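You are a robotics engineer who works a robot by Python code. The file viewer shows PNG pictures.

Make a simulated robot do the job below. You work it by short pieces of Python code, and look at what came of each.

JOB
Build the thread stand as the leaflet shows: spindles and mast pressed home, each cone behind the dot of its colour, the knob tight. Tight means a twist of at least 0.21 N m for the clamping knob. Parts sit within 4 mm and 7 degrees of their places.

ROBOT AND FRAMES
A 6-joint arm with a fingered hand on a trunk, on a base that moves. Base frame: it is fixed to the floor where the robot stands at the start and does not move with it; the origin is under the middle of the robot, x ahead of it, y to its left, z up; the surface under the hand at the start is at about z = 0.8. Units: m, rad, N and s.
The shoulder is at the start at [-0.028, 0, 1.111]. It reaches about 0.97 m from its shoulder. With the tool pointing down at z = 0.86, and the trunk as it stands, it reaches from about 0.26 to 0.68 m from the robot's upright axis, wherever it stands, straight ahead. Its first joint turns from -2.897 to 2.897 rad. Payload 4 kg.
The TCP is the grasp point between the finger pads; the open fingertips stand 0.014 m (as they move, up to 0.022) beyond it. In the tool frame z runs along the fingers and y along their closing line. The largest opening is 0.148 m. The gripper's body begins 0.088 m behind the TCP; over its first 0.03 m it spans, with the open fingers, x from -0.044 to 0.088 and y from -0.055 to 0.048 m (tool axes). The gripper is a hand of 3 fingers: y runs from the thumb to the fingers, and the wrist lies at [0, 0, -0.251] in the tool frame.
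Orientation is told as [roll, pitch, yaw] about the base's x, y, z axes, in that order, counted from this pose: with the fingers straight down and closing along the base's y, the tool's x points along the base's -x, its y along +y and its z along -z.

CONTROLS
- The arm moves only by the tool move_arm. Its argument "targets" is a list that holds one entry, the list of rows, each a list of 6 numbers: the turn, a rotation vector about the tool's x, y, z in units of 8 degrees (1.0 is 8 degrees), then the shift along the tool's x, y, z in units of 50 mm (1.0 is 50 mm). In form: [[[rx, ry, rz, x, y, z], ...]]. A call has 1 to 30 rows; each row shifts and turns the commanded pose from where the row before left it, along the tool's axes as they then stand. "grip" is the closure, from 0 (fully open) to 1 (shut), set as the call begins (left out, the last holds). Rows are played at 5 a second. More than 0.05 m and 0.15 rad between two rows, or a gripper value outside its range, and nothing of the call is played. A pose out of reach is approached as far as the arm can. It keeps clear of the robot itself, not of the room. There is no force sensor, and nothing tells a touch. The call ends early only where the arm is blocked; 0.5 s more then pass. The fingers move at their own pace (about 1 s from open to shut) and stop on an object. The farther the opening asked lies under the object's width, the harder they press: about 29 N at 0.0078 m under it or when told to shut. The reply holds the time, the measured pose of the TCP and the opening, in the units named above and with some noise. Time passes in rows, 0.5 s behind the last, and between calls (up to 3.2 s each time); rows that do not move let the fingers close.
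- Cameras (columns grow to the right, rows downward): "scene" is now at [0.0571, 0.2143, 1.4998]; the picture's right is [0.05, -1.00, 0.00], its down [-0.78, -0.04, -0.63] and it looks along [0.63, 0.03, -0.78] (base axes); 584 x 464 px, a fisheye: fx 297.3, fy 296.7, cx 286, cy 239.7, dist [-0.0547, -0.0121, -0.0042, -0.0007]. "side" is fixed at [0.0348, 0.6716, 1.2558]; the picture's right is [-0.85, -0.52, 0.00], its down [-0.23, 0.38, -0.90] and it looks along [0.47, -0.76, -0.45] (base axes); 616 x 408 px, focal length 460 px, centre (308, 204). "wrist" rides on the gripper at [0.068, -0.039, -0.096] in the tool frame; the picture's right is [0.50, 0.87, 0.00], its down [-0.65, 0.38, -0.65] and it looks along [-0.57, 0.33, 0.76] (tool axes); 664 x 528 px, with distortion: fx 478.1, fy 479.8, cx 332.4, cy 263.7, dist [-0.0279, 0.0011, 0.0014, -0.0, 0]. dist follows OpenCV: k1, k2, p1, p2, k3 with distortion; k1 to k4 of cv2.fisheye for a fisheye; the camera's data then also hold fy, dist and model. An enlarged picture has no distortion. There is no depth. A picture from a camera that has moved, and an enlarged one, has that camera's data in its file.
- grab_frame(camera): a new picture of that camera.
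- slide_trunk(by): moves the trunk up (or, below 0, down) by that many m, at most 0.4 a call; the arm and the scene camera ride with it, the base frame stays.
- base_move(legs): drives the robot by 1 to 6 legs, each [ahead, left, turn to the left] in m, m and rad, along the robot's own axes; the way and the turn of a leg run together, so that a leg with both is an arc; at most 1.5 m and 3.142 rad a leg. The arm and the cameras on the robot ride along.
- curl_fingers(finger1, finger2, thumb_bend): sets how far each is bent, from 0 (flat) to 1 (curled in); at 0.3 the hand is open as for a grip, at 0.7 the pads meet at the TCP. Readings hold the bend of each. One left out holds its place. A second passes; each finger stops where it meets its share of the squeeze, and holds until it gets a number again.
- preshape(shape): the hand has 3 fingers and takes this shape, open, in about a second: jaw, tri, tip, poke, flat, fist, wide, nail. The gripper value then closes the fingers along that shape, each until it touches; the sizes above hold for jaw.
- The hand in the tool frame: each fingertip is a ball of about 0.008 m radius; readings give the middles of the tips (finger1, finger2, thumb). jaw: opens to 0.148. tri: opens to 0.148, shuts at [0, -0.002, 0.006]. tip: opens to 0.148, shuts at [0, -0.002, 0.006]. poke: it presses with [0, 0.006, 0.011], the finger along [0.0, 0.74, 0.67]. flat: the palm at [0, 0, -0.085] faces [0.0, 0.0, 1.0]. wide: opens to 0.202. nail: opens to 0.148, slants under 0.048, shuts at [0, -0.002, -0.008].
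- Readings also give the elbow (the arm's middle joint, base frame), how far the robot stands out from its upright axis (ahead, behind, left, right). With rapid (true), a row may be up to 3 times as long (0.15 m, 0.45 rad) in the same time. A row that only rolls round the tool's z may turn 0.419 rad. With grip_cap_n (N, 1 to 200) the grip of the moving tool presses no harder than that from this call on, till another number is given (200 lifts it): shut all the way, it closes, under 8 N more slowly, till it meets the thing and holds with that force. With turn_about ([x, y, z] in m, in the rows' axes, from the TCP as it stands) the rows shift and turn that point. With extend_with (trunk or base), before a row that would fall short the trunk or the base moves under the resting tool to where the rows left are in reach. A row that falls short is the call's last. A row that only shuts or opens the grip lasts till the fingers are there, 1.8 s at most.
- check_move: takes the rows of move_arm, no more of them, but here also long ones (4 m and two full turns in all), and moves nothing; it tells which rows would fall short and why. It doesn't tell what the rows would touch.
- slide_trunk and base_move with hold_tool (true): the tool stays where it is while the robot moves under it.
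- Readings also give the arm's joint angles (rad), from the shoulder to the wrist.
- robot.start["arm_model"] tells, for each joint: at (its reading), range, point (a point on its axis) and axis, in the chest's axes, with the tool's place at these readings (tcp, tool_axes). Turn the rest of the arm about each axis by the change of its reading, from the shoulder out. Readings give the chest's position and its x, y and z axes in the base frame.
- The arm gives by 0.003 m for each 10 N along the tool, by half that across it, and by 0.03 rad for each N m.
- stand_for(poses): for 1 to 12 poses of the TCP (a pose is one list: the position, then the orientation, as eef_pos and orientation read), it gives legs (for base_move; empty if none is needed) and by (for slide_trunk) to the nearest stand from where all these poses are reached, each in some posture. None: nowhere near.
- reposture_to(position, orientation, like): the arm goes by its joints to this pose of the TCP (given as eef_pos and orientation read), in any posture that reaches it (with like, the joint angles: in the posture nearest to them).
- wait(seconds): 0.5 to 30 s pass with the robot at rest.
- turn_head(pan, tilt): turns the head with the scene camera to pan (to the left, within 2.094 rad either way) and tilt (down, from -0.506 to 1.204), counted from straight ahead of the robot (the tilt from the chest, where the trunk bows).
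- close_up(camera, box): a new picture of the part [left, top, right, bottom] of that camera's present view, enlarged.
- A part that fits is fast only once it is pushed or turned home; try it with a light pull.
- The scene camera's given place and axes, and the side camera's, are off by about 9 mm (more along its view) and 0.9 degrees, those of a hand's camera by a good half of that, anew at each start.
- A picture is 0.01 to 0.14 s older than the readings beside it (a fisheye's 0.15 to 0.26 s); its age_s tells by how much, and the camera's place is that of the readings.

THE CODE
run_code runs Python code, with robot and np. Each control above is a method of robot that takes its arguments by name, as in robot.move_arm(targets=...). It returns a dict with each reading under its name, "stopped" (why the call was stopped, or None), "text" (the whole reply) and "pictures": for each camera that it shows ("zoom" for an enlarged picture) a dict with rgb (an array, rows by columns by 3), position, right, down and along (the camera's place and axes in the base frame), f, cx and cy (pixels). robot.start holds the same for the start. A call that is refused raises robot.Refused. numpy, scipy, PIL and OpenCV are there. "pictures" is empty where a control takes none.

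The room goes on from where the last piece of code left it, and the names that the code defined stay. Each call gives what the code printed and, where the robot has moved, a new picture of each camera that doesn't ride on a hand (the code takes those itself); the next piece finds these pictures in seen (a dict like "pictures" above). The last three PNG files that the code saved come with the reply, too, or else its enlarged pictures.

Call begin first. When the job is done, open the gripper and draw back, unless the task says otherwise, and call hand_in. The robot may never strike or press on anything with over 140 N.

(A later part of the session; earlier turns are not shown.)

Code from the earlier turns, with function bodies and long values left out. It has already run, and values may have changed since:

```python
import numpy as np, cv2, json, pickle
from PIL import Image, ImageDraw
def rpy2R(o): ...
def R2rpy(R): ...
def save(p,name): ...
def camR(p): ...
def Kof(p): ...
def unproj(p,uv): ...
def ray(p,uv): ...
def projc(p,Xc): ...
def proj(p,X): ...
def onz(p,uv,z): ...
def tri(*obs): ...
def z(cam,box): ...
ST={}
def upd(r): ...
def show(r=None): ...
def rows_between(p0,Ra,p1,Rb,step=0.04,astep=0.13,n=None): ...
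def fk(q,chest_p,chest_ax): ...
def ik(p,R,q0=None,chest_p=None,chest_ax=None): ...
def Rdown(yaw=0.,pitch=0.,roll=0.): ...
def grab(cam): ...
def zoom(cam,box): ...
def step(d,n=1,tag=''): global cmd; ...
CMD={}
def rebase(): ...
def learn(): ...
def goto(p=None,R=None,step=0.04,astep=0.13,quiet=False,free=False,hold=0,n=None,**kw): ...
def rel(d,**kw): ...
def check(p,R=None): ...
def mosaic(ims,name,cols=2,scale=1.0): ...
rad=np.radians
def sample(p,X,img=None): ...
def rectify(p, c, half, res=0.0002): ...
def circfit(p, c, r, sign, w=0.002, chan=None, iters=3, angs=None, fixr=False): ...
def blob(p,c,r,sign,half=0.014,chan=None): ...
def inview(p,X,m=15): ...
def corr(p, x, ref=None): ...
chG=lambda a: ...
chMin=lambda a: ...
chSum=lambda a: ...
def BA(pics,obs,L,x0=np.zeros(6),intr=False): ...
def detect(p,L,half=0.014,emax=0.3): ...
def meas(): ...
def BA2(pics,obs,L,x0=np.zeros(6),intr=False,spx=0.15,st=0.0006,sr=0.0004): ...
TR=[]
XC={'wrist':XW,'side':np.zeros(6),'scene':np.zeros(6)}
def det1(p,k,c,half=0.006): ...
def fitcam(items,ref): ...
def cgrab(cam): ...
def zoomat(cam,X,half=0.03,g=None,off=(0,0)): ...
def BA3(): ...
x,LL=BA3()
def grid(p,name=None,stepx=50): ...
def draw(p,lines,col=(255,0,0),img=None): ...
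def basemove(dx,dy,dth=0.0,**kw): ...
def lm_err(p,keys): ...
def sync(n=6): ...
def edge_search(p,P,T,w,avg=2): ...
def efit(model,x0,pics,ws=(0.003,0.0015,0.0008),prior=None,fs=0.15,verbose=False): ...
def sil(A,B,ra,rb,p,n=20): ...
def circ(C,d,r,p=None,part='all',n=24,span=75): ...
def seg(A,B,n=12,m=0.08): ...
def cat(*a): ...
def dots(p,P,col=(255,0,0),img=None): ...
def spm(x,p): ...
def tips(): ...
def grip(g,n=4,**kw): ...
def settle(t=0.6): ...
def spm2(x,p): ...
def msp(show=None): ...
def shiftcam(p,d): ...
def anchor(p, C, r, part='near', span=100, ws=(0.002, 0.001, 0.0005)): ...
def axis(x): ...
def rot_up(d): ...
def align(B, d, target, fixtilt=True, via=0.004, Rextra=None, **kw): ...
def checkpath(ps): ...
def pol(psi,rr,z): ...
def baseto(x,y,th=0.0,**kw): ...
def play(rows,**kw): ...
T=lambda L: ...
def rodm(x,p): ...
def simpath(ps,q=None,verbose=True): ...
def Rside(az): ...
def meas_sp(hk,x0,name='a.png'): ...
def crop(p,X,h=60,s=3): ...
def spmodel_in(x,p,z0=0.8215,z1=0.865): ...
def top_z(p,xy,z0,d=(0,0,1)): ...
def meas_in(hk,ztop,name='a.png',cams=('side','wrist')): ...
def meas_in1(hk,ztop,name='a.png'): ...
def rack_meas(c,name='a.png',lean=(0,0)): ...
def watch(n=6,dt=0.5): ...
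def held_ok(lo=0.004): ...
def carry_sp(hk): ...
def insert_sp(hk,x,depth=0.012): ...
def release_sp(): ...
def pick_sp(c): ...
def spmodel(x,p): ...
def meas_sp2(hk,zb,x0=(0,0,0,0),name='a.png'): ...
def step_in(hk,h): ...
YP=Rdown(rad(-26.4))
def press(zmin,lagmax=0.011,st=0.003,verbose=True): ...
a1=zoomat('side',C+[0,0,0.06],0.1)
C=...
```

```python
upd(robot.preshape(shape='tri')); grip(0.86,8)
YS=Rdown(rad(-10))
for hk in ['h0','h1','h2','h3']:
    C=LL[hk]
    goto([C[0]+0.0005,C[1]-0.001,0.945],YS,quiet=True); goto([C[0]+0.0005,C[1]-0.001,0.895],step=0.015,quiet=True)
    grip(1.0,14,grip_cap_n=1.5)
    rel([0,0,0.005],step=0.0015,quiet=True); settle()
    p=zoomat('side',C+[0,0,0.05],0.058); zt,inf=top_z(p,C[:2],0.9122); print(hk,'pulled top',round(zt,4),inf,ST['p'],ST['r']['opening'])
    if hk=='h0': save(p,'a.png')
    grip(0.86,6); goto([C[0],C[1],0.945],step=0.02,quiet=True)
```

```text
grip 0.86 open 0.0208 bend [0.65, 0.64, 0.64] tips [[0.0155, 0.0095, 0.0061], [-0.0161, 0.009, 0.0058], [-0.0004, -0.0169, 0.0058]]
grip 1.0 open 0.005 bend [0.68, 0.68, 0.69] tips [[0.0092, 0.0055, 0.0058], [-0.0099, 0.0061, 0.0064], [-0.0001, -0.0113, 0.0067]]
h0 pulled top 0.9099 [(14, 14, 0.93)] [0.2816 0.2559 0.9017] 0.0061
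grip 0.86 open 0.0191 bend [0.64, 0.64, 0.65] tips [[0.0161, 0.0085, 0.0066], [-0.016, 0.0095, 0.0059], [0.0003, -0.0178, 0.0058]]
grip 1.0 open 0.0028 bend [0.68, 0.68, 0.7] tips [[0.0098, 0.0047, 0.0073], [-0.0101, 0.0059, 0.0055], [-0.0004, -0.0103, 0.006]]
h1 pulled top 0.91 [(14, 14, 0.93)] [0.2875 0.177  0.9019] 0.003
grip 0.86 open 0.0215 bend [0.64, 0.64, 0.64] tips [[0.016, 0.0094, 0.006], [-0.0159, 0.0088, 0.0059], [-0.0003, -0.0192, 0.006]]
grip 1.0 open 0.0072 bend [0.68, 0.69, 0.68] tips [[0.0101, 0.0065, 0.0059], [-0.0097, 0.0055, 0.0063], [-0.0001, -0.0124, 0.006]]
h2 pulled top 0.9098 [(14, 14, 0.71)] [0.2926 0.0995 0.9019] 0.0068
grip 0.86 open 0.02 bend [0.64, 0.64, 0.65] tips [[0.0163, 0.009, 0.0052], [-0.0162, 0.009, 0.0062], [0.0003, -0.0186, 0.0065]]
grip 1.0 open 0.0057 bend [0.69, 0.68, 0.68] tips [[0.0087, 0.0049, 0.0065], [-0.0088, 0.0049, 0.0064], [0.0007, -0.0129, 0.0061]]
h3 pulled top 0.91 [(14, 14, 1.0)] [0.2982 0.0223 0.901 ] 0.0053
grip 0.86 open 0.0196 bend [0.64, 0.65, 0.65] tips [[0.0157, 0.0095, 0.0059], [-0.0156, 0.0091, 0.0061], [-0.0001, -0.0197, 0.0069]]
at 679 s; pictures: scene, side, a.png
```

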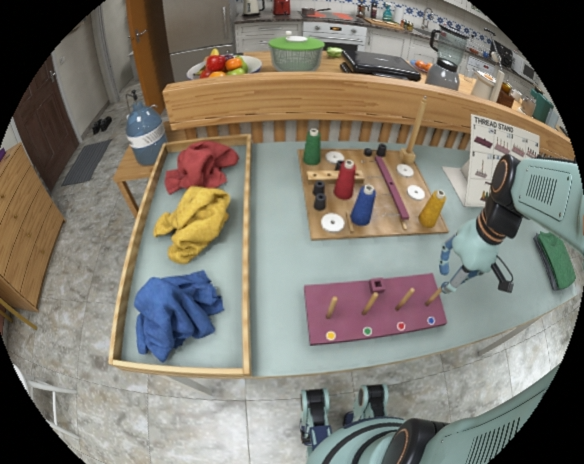

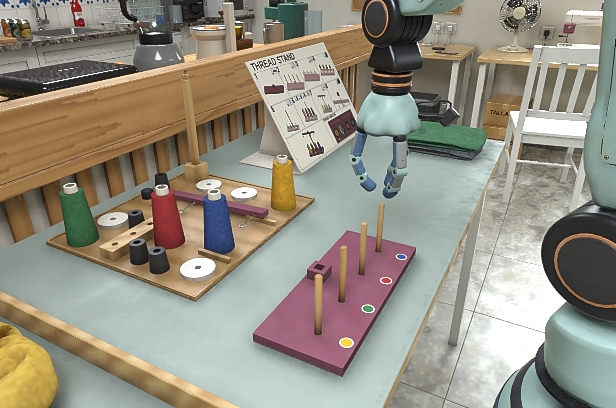

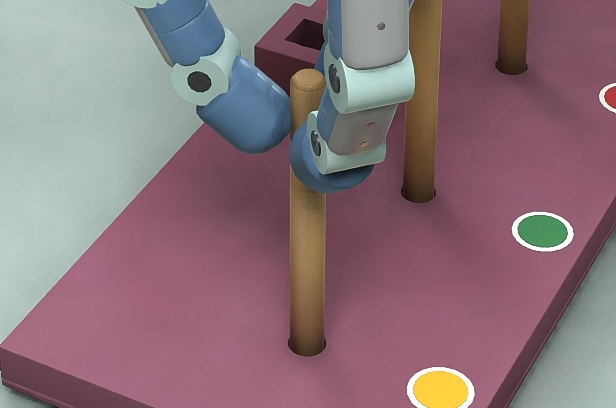

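```python
goto([0.36,0.0,1.0],Rdown(rad(-10)),grip=0.0); settle()
gs=cgrab('side')
def discm(x,p): return cat(circ([x[0],x[1],0.814],[0,0,1],x[2],p,'all',30),circ([x[0],x[1],x[3]],[0,0,1],x[2],p,'near',14,70))
p=zoomat('side',LL['disc1'],0.03,gs); x,info=efit(discm,[0.5348,0.2219,0.029,0.806],[p],ws=(0.002,0.001,0.0005)); print('disc',x,info); i1=dots(p,discm(x,p)[0])
def holdm(x,p):
    A=[x[0],x[1],x[2]]; B=[x[0],x[1],0.8419]
    return cat(sil(A,B,x[3],x[4],p,10),circ(A,[0,0,1],x[3],p,'near',14,70),circ(B,[0,0,1],x[4],p,'far',14,70))
p=zoomat('side',[0.596,0.25,0.825],0.03,gs); x,info=efit(holdm,[0.5958,0.2501,0.806,0.016,0.013],[p],ws=(0.002,0.001,0.0005),prior=lambda v:[(v[0]-0.5958)*1e4,(v[1]-0.2501)*1e4]); print('holder',x,info); i2=dots(p,holdm(x,p)[0])
def conem0(x,p):
    A=[x[0],x[1],x[2]]; B=[x[0],x[1],x[5]]
    return cat(sil(A,B,x[3],x[4],p,20),circ(A,[0,0,1],x[3],p,'near',14,70),circ(B,[0,0,1],x[4],p,'near',14,70))
p=zoomat('side',[0.553,-0.057,0.86],0.065,gs); x,info=efit(conem0,[0.5532,-0.0574,0.806,0.028,0.018,0.906],[p],ws=(0.003,0.001,0.0005),prior=lambda v:[(v[0]-0.5532)*1e4,(v[1]+0.0574)*1e4]); print('cone',x,info); i3=dots(p,conem0(x,p)[0])
mosaic([i1,i2,i3],'a.png')
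def topview(p,c,half,res=0.0005,gridm=0.05):
    im=Image.fromarray(rectify(p,c,half,res)); d=ImageDraw.Draw(im); n=int(round(half/res))
    for v in np.arange(np.ceil((c[0]-half)/gridm)*gridm,c[0]+half,gridm):
        y=n-(v-c[0])/res; d.line([0,y,2*n,y],fill=(0,255,255),width=1); d.text((2,y),'%.2f'%v,fill=(255,0,0))
    for v in np.arange(np.ceil((c[1]-half)/gridm)*gridm,c[1]+half,gridm):
        xx=n-(v-c[1])/res; d.line([xx,0,xx,2*n],fill=(0,255,255),width=1); d.text((xx+2,2),'%.2f'%v,fill=(255,0,0))
    return np.array(im)
TRc=[corr(p,XC['wrist']) for p in TR]
mosaic([topview(TRc[4],[0.67,0.1,0.812],0.21,0.0006),topview(TRc[1],[0.67,0.1,0.812],0.21,0.0006),topview(TRc[3],[0.67,0.1,0.812],0.21,0.0006),topview(TRc[2],[0.67,0.1,0.812],0.21,0.0006)],'b.png')
```

```text
goto [0.36 0.   1.  ] err mm [0.6 2.  3.1] ang [ 0.002 -0.    -0.004] open 0.1408
disc [0.5347 0.222  0.0289 0.8061] [(44, 44, 1.0)]
holder [0.5958 0.2503 0.8061 0.0169 0.0135] [(48, 48, 0.96)]
cone [ 0.5532 -0.0574  0.8059  0.0278  0.0194  0.9052] [(68, 68, 1.0)]
at 681 s; pictures: scene, side, a.png, b.png
```

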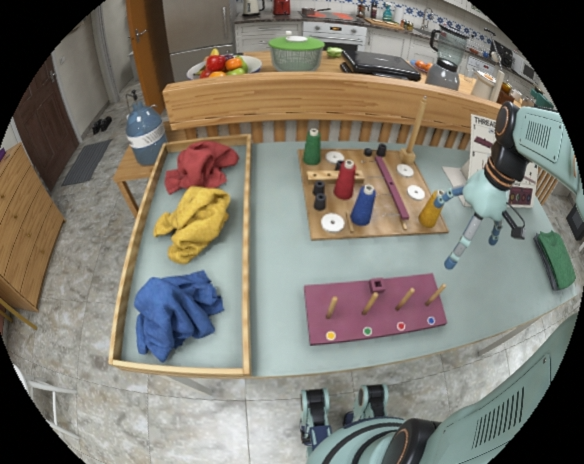

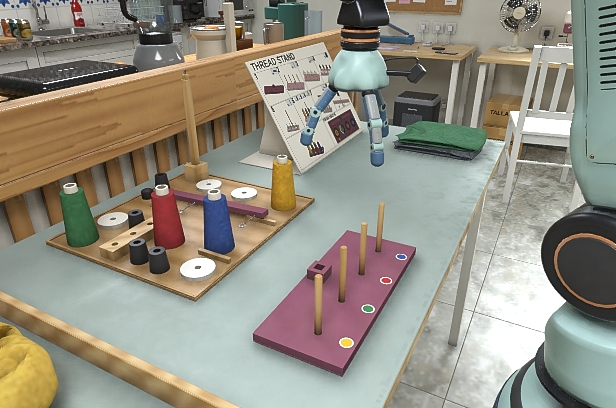

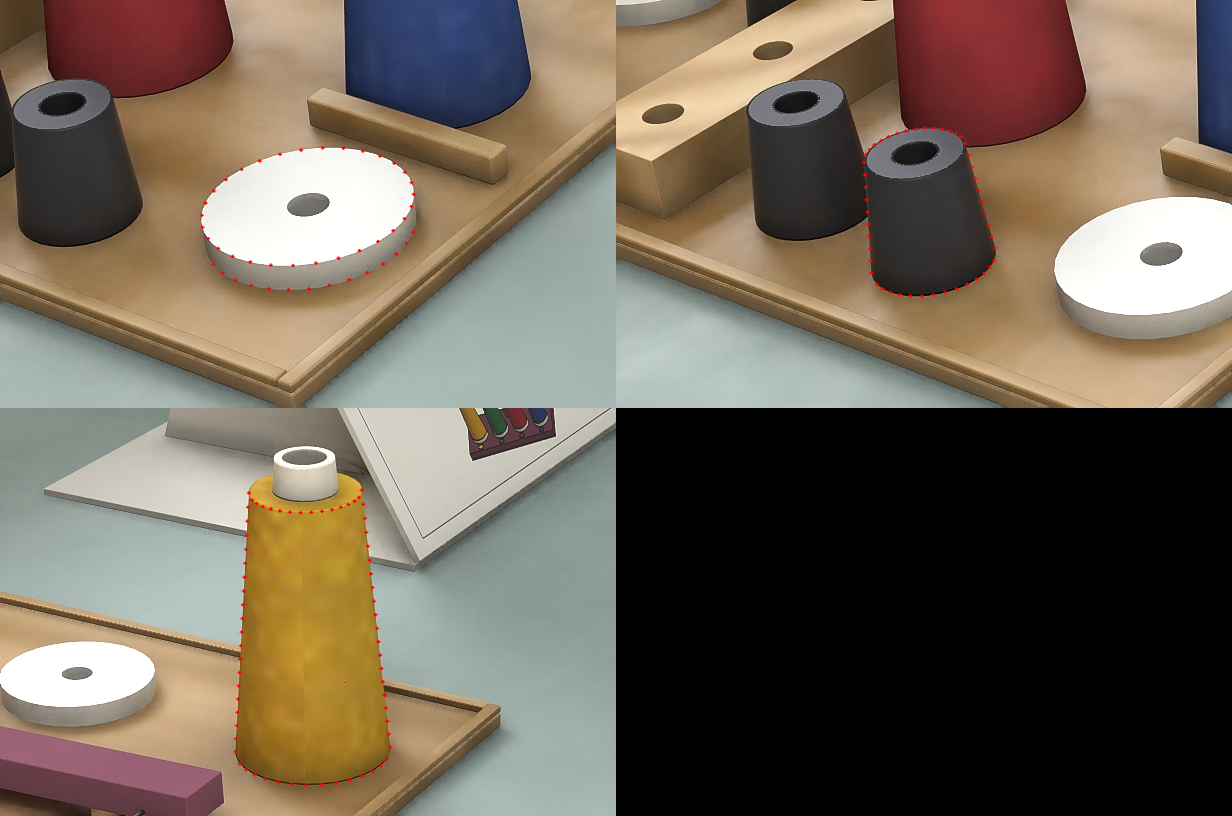

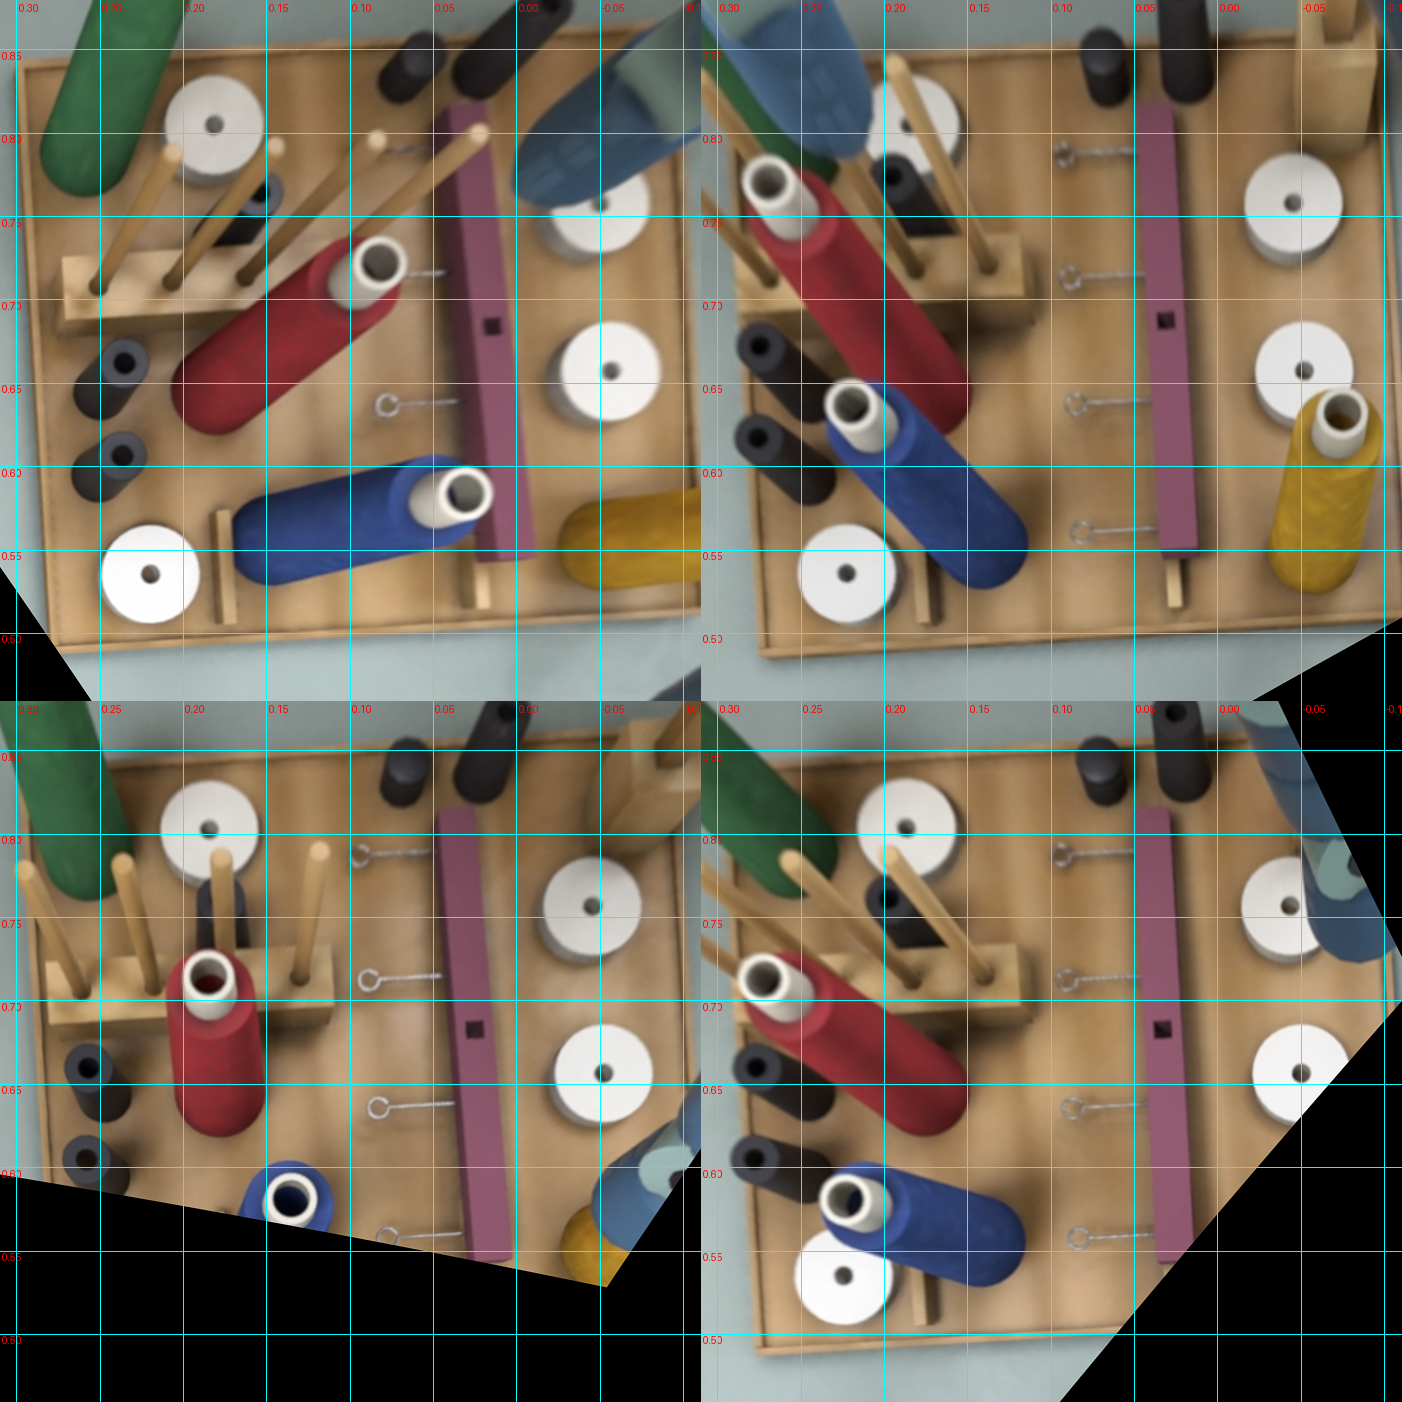

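```python
lib8 = r'''
def basis(d):
    a=np.cross([0,1.,0],d); a/=np.linalg.norm(a); return a,np.cross(d,a)
def discmodel(x,p):
    B,d=axis(x); Tp=B+d*0.008
    return cat(circ(Tp,d,0.0289,p,'all',36),circ(Tp,d,0.00575,p,'all',16),circ(B,d,0.0289,p,'near',14,60) if (p['position']-B)@d<np.linalg.norm(p['position']-B)*0.7 else circ(Tp,d,0.0289,p,'near',14,60))
def flatprior(z,w=3e3): return lambda v:[(v[2]-z)*w,v[3]*300,v[4]*300]
def locate(model,c,z,cams=('wrist',),half=0.04,name='b.png',ws=(0.004,0.002,0.001,0.0005),zc=0.008):
    pics=[zoomat(k,[c[0],c[1],z+zc],half) for k in cams]
    x,info=efit(model,[c[0],c[1],z,0,0],pics,ws=ws,prior=flatprior(z,2e4),fs=0.1)
    print('located',x[:3],info,'rel tcp mm',np.round((x[:2]-ST['p'][:2])*1000,1))
    if name: mosaic([dots(p,model(x,p)[0]) for p in pics],name)
    return x
def anchor_sp(p,hk,z0=0.8205,z1=0.84,rim=(0.817,0.00535)):
    C=LL[hk]
    m=lambda x,pp: cat(sil([x[0],x[1],z0],[x[0],x[1],z1],0.00495,0.00495,pp,12),circ([x[0],x[1],rim[0]],[0,0,1],rim[1],pp,'near',20,80))
    x,info=efit(m,C[:2],[p],ws=(0.003,0.0012,0.0005),fs=0.08)
    return shiftcam(p,[C[0]-x[0],C[1]-x[1],0]),np.round((x-C[:2])*1000,2).tolist(),info[0],m(C[:2],p)[0]
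def intool(x):
    B,d=axis(x); return ST['R'].T@(B-ST['p']),ST['R'].T@d
def fromtool(b,d):
    B=ST['p']+ST['R']@b; dd=ST['R']@d; return np.r_[B,dd[0]/dd[2],dd[1]/dd[2]]
'''
open('lib8.py','w').write(lib8); exec(lib8)
grip(0.54,6,grip_cap_n=8)
c=LL['disc1']; RY=Rdown(rad(-42))
goto([c[0],c[1],0.96],RY); goto([c[0],c[1],0.86],step=0.02); settle()
x=locate(discmodel,c,0.806)
goto([c[0],c[1],0.828],step=0.01); goto([c[0],c[1],0.8205],step=0.003); settle(); print(tips())
mosaic([zoomat('side',c,0.05),cgrab('wrist')],'a.png')
```

```text
grip 0.54 open 0.0673 bend [0.52, 0.52, 0.52] tips [[0.0364, 0.0215, 0.006], [-0.0363, 0.0201, 0.0058], [0.0004, -0.0421, 0.0066]]
goto [0.5348 0.2219 0.96  ] err mm [0.8 2.2 0.9] ang [-0.001  0.002  0.004] open 0.0673
goto [0.5348 0.2219 0.86  ] err mm [0.7 2.7 3.5] ang [ 0.001 -0.002  0.003] open 0.0673
located [0.535  0.2219 0.806 ] [(66, 66, 1.0)] rel tcp mm [-0.4 -2.8]
goto [0.5348 0.2219 0.828 ] err mm [0.9 2.5 3. ] ang [ 0.001 -0.002  0.003] open 0.0673
goto [0.5348 0.2219 0.8205] err mm [0.1 2.  3.1] ang [-0.001 -0.004  0.003] open 0.0673
[[ 0.0364  0.0215  0.006 ]
 [-0.0363  0.0201  0.0058]
 [ 0.0004 -0.0421  0.0066]]
at 690 s; pictures: scene, side, b.png, a.png
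```

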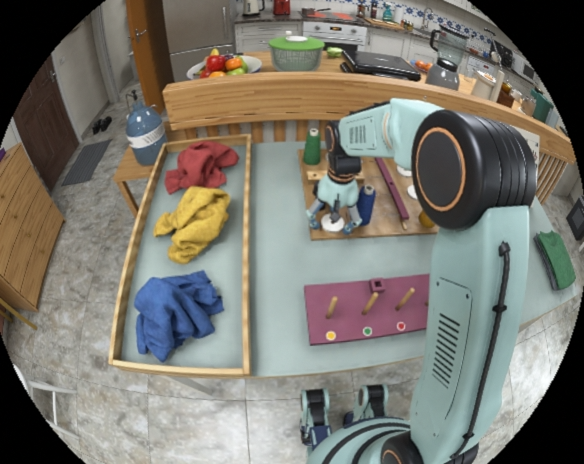

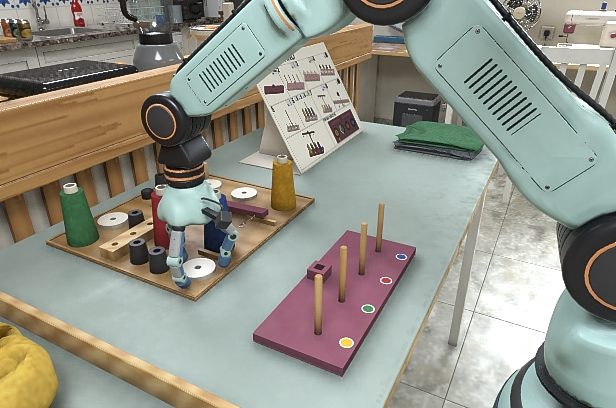

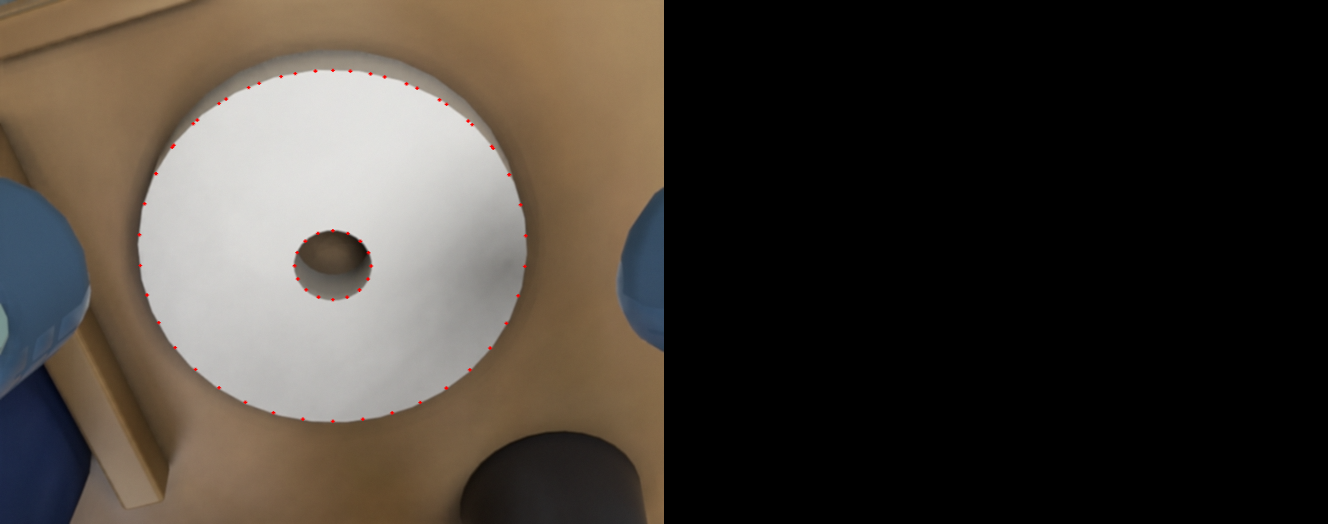

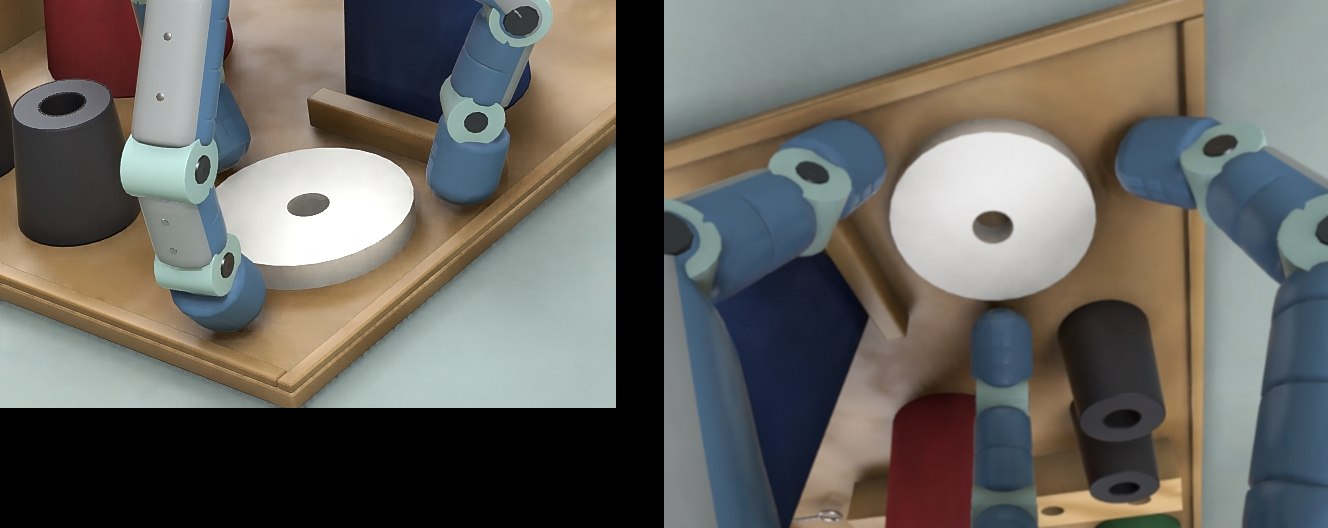

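```python
CMD['p']=CMD['p']+np.array([0.0006,0.0023,0.0031])
goto([c[0],c[1],0.825],step=0.003); goto([c[0],c[1],0.820],step=0.003); settle(); print(tips())
grip(1.0,10,grip_cap_n=8)
rel([0,0,0.03],step=0.006); settle(); held_ok()
pics=[zoomat('side',c+[0,0,0.03],0.05),zoomat('wrist',c+[0,0,0.03],0.04)]
x,info=efit(discmodel,[c[0],c[1],0.836,0,0],pics,ws=(0.004,0.002,0.001,0.0005),fs=0.1); print(x,info,intool(x))
mosaic([dots(p,discmodel(x,p)[0]) for p in pics],'a.png')
```

```text
goto [0.5348 0.2219 0.825 ] err mm [-1.2 -0.3 -0.1] ang [ 0.001 -0.005  0.003] open 0.0673
goto [0.5348 0.2219 0.82  ] err mm [-0.4 -0.8  0.6] ang [ 0.002 -0.005  0.007] open 0.0673
[[ 0.0364  0.0215  0.006 ]
 [-0.0368  0.0213  0.0058]
 [ 0.0004 -0.0421  0.0066]]
grip 1.0 open 0.0513 bend [0.56, 0.56, 0.57] tips [[0.029, 0.017, 0.0049], [-0.0303, 0.0182, 0.0048], [0.0002, -0.0307, 0.0057]]
goto [0.5348 0.2219 0.85  ] err mm [-0.6 -0.6 -0.2] ang [ 0.004 -0.003  0.007] open 0.0513
open 0.0512 [[0.0303, 0.0168, 0.0048], [-0.0303, 0.0182, 0.0048], [0.0002, -0.0307, 0.0057]]
[0.5332 0.2236 0.836  0.0261 0.0176] [(54, 66, 0.85), (57, 66, 0.77)] (array([0.0022, 0.001 , 0.0138]), array([-0.0078,  0.0335, -0.9994]))
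at 696 s; pictures: scene, side, a.png
```

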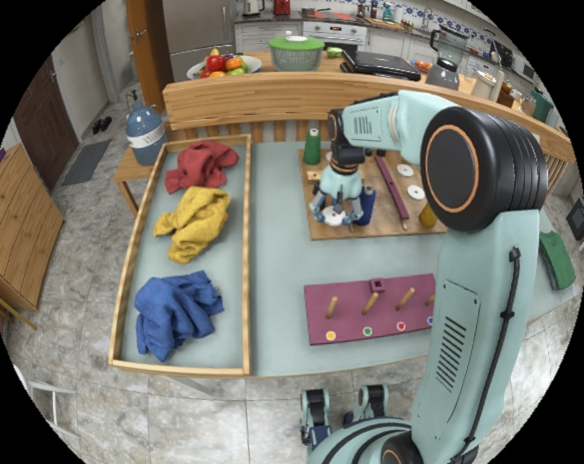

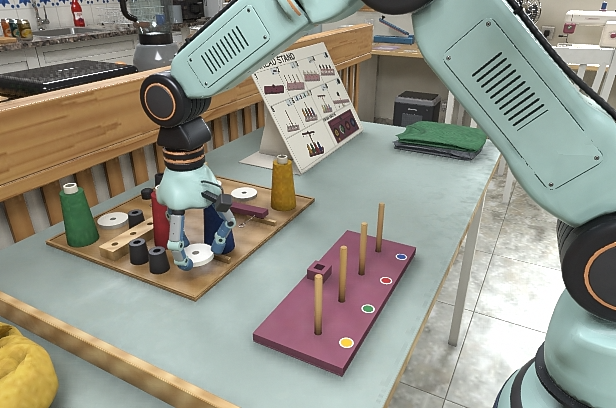

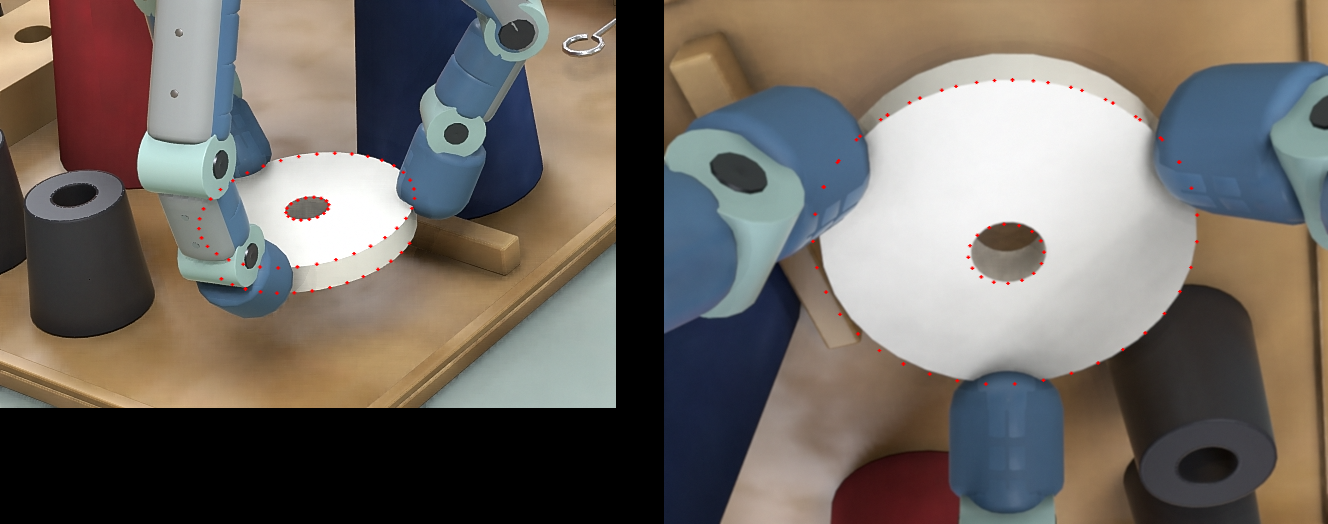

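```python
lib9 = r'''
def jointfit(model,x0,parts,anchors,anchor_model,ws=(0.003,0.0015,0.0008,0.0005),prior=None,name='a.png',show=None):
    # parts / anchors: lists of (camera name, picture); the wrist pictures share one unknown shift (reading noise)
    n=len(x0); pics=[]
    for kind,L in (('part',parts),('anchor',anchors)):
        for cam,p in L:
            q=dict(p); q['kind']=kind; q['cam']=cam; pics.append(q)
    def m(v,p):
        P,T=model(v[:n],p) if p['kind']=='part' else anchor_model(p)
        return (P+v[n:n+3] if p['cam']=='wrist' else P),T
    pr=lambda v: np.r_[v[n:n+3]/0.0006*0.12, [] if prior is None else prior(v[:n])]
    v,info=efit(m,np.r_[x0,0,0,0],pics,ws=ws,prior=pr,fs=0.1)
    if name: mosaic([dots(p,m(v,p)[0]) for p in (pics if show is None else [pics[i] for i in show])],name)
    return v[:n],v[n:],info
def sp_anchor(hk,z0=0.8205,z1=0.84,rim=(0.817,0.00535)):
    C=LL[hk]
    def am(p):
        parts=[sil([C[0],C[1],z0],[C[0],C[1],z1],0.00495,0.00495,p,12)]
        if rim: parts.append(circ([C[0],C[1],rim[0]],[0,0,1],rim[1],p,'near',20,80))
        return cat(*parts)
    return am
def over(model,x0,hk,half,zc,am,za=0.825,name='a.png',ws=(0.003,0.0015,0.0008,0.0005),prior=None):
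    C=LL[hk]; gs=cgrab('side'); gw=cgrab('wrist'); X=np.array(x0[:3])+[0,0,zc]
    parts=[('side',zoomat('side',X,half,gs)),('wrist',zoomat('wrist',X,half,gw))]
    anchors=[('wrist',zoomat('wrist',[C[0],C[1],za],0.025,gw))]
    x,s,info=jointfit(model,x0,parts,anchors,am,name=name,ws=ws,prior=prior)
    good=all(i[2]>0.55 and i[0]>0.45*i[1] for i in info)
    print('off mm',np.round((x[:2]-C[:2])*1000,2),'z',round(x[2],4),'tilt',np.round(np.degrees(x[3:5]),2),'wshift',np.round(s*1000,1),info,'GOOD' if good else 'BAD')
    return x,good
def resync():
    sync(4)
'''
open('lib9.py','w').write(lib9); exec(lib9)
inh=(np.array([0.002,0.001,0.014]),np.array([0,0,-1.]))
def to_spindle(hk,zb,inh,R=None):
    C=LL[hk]; R=YP if R is None else R
    p=np.array([C[0],C[1],zb])-R@inh[0]
    goto([0.42,C[1]*0.5+CMD['p'][1]*0.5,max(CMD['p'][2],p[2]+0.015)],R,step=0.035,quiet=True); goto(p+[0,0,0.015],step=0.03,quiet=True); goto(p,step=0.008); settle()
rel([0,0,0.11],step=0.025)
to_spindle('h0',0.917,inh); held_ok()
x,ok=over(discmodel,fromtool(*inh),'h0',0.04,0.006,sp_anchor('h0'))
```

```text
goto [0.5348 0.2219 0.96  ] err mm [-0.8  0.5  0.4] ang [ 0.002 -0.002  0.007] open 0.051
goto [0.2836 0.253  0.931 ] err mm [-1.2 -1.5 -1. ] ang [ 0.     0.001 -0.001] open 0.0159
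open 0.0 [[0.0072, 0.0039, 0.008], [-0.0088, 0.003, 0.0072], [-0.0007, -0.0063, 0.0074]]
off mm [ 0.95 -1.37] z 0.9141 tilt [ 1.92 -1.1 ] wshift [0.1 1.2 0.2] [(30, 66, 0.97), (16, 66, 0.88), (44, 44, 0.95)] BAD
at 703 s; pictures: scene, side, a.png
```

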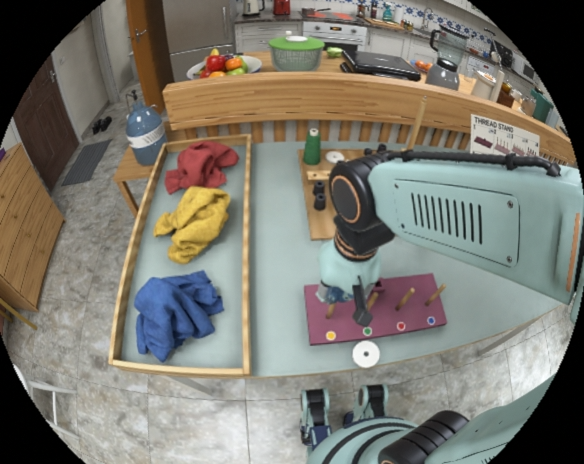

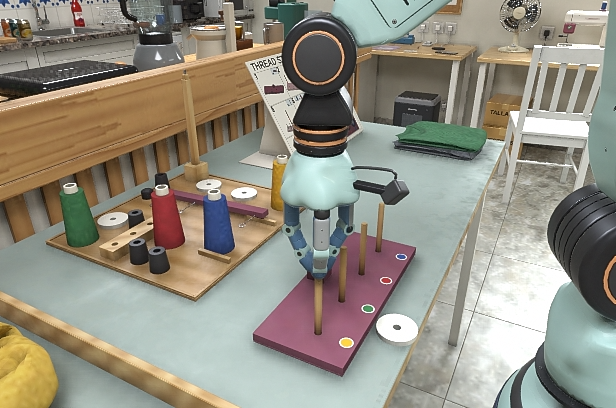

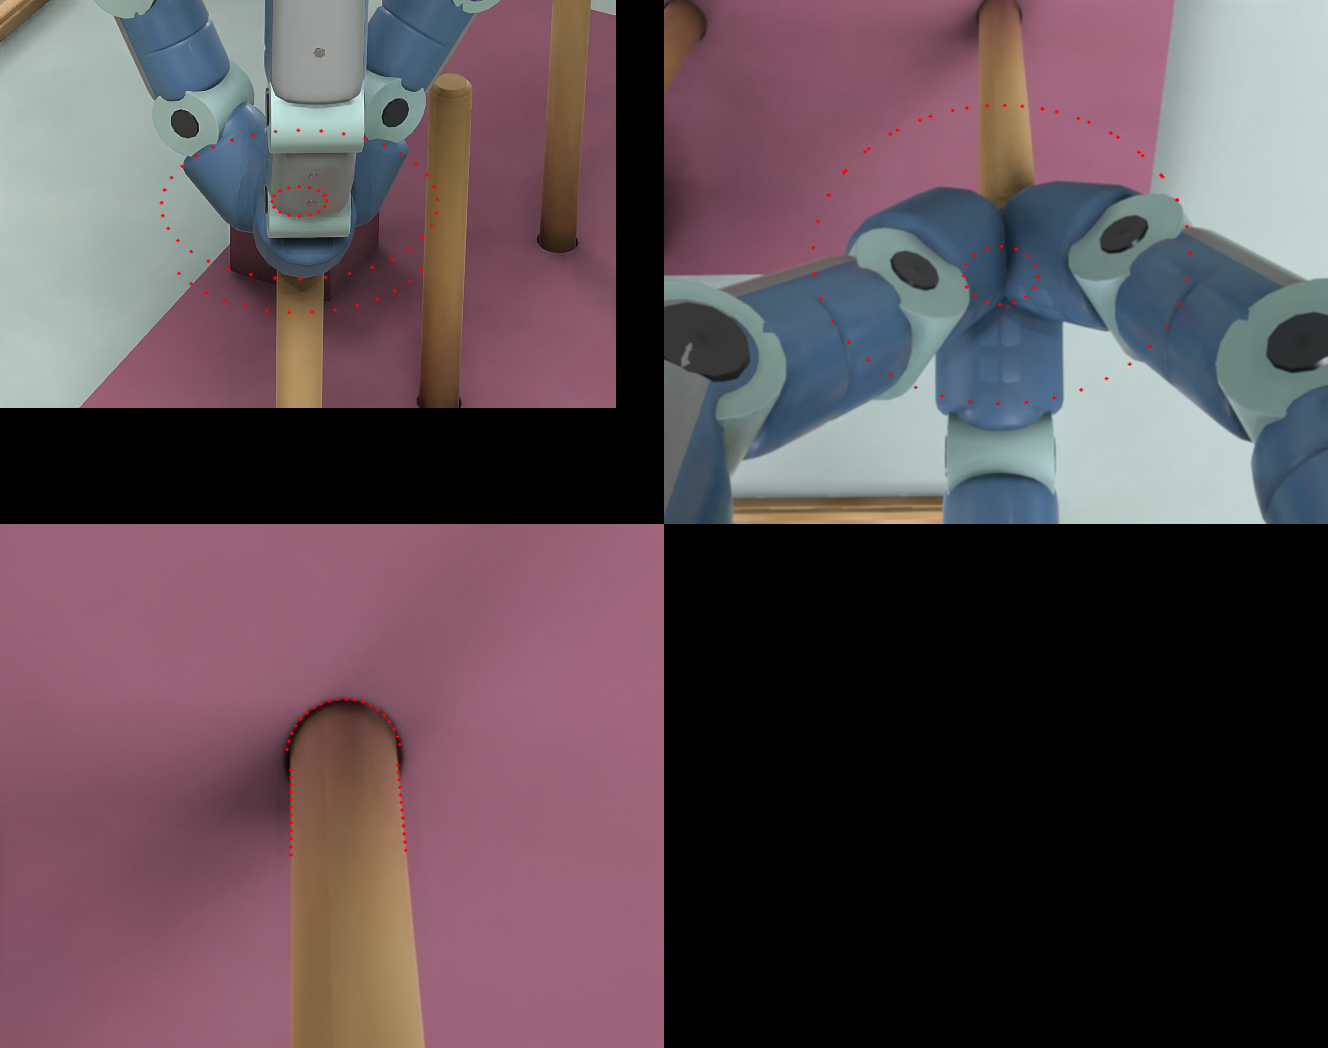

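```python
goto([0.33,0.22,1.0],step=0.02,grip=0.5); goto([0.38,0.1,1.0]); settle()
gs=cgrab('side'); gc=cgrab('scene')
c,e=tri((gs,(397,327)),(gc,(366,353))); print(c,e)
pics=[zoomat('side',c,0.05,gs),zoomat('scene',c,0.05,gc)]
x,info=efit(discmodel,[c[0],c[1],0.8,0,0],pics,ws=(0.004,0.002,0.001,0.0005),fs=0.1); print(x,info)
mosaic([dots(p,discmodel(x,p)[0]) for p in pics]+[topview(gc,[0.22,0.15,0.8],0.1,0.0004,0.02)],'a.png')
```

```text
goto [0.33 0.22 1.  ] err mm [ 0.2 -1.6  1.5] ang [ 0.004  0.003 -0.003] open 0.0737
goto [0.38 0.1  1.  ] err mm [ 1.3 -0.2  0.8] ang [ 0.006  0.003 -0.   ] open 0.0737
[0.1985 0.1812 0.8102] [0.0011, 0.0011]
[ 0.1976  0.1804  0.8011  0.0022 -0.0042] [(66, 66, 1.0), (66, 66, 1.0)]
at 709 s; pictures: scene, side, a.png
```

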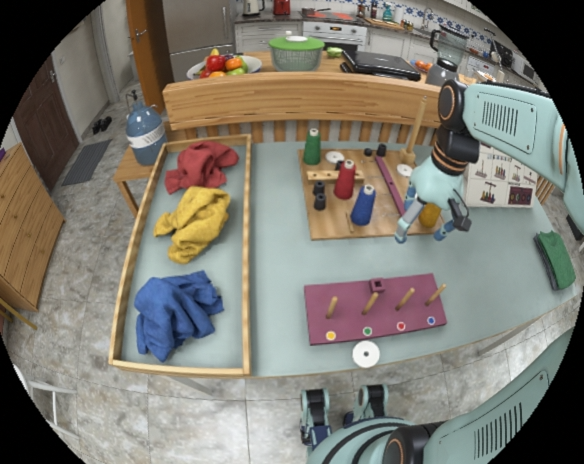

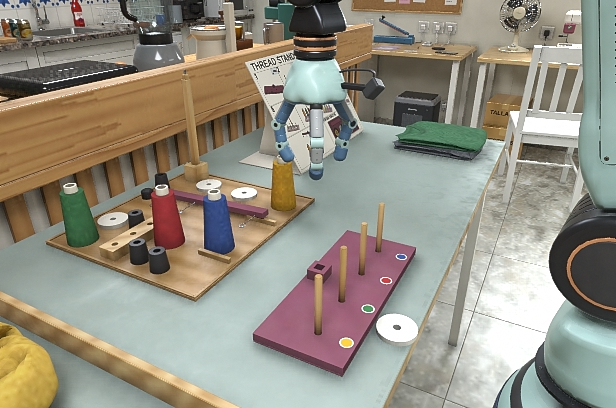

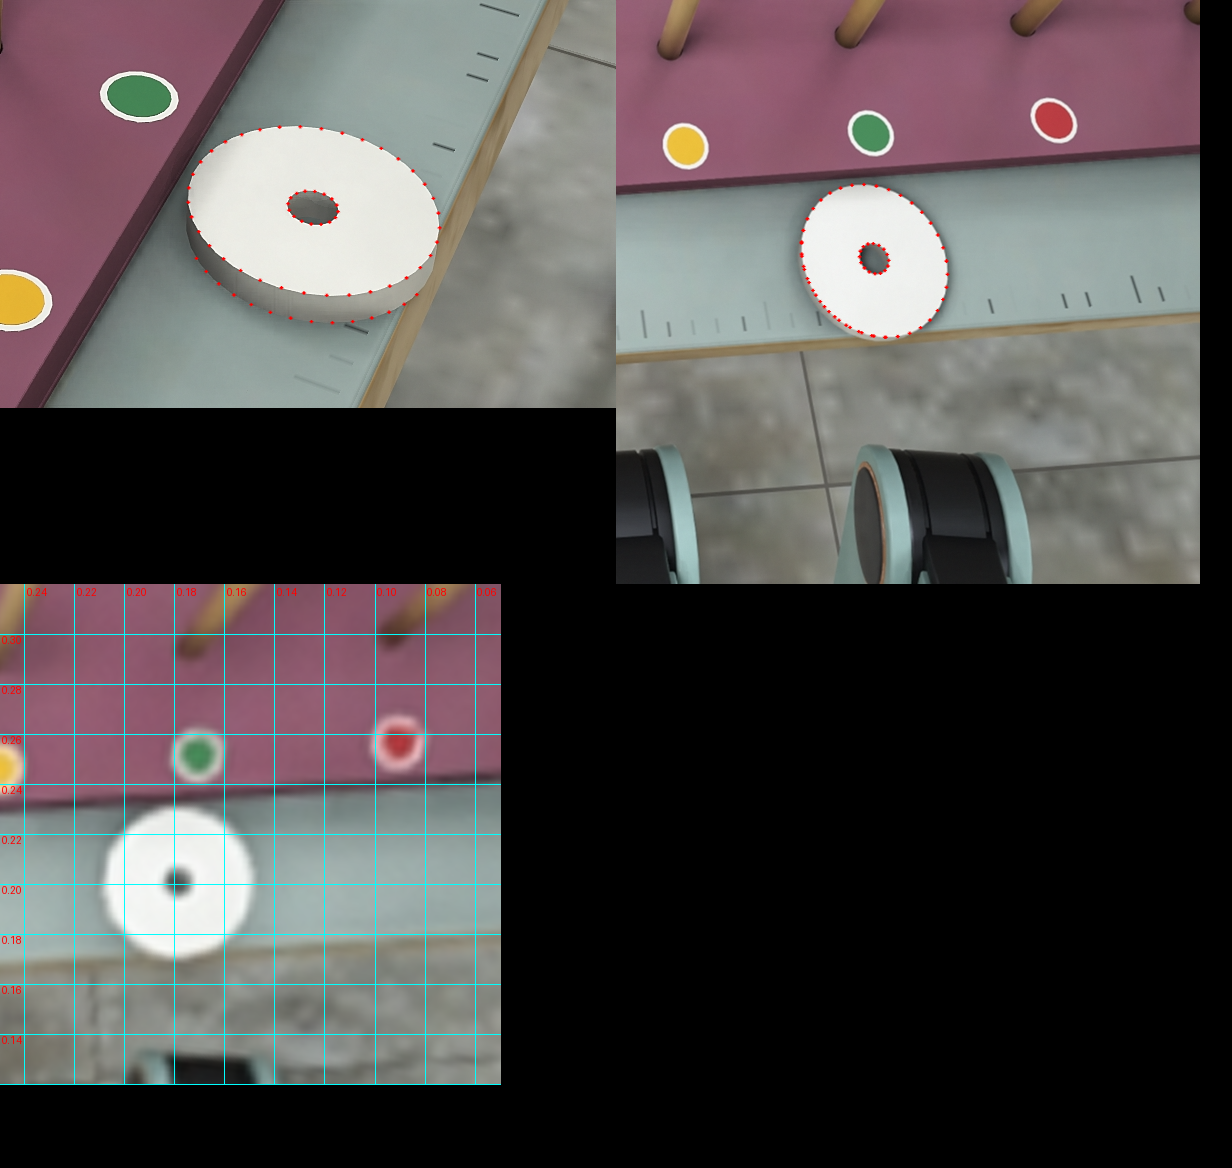

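```python
LL['disc1']=np.array([0.1976,0.1804,0.809])
baseto(0.06,0.06); sync()
c=LL['disc4']; RY=Rdown(rad(-146))
grip(0.54,4)
goto([c[0]-0.08,c[1]+0.06,0.99],RY); goto([c[0],c[1],0.96]); goto([c[0],c[1],0.86],step=0.02); settle()
x=locate(discmodel,c,0.806)
goto([c[0],c[1],0.826],step=0.01)
for zc in [0.822,0.820,0.818,0.816]:
    goto([c[0],c[1],zc],step=0.002,quiet=True); settle(); print(zc,ST['p'],ST['r']['orientation'],tips().tolist())
mosaic([zoomat('side',c,0.05),cgrab('wrist')],'a.png')
```

```text
base [0.0583, 0.0631, -0.005] None tcp [0.4277 0.0176 1.0005] [0.001, 0.002, -0.462] elbow [0.0987, 0.0595, 1.3577]
sync mm [-0.   0.5 -0.5] sd [0.6 0.5 0.4] rot [0. 0. 0.]
grip 0.54 open 0.0675 bend [0.52, 0.52, 0.51] tips [[0.0366, 0.0205, 0.0062], [-0.0349, 0.0208, 0.0058], [-0.0002, -0.0419, 0.0058]]
goto [0.5756 0.0089 0.99  ] err mm [-0.5  1.2  0.4] ang [0.001 0.004 0.002] open 0.0675
goto [ 0.6556 -0.0511  0.96  ] err mm [-0.2 -2.  -0.4] ang [0.002 0.005 0.005] open 0.0675
goto [ 0.6556 -0.0511  0.86  ] err mm [-1.  -1.9 -0.4] ang [0.001 0.004 0.005] open 0.0675
located [ 0.6565 -0.0505  0.806 ] [(66, 66, 0.64)] rel tcp mm [1.9 2.5]
goto [ 0.6556 -0.0511  0.826 ] err mm [-1.4  0.5  0.4] ang [0.002 0.003 0.005] open 0.0675
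0.822 [ 0.6543 -0.0506  0.8231] [-0.003, -0.001, -2.543] [[0.0366, 0.0205, 0.0062], [-0.0349, 0.0208, 0.0058], [-0.0002, -0.0419, 0.0058]]
0.82 [ 0.6547 -0.0528  0.8204] [-0.001, -0.001, -2.542] [[0.0363, 0.0213, 0.0047], [-0.0355, 0.0211, 0.0038], [-0.0002, -0.0419, 0.0058]]
0.818 [ 0.656  -0.0513  0.8202] [0.005, -0.003, -2.549] [[0.0365, 0.0207, 0.0057], [-0.037, 0.0215, 0.0067], [-0.0002, -0.0419, 0.0058]]
0.816 [ 0.6549 -0.0508  0.8206] [0.008, 0.0, -2.552] [[0.0365, 0.0207, 0.0057], [-0.037, 0.0215, 0.0067], [-0.0002, -0.0419, 0.0058]]
at 729 s; pictures: scene, side, b.png, a.png
```

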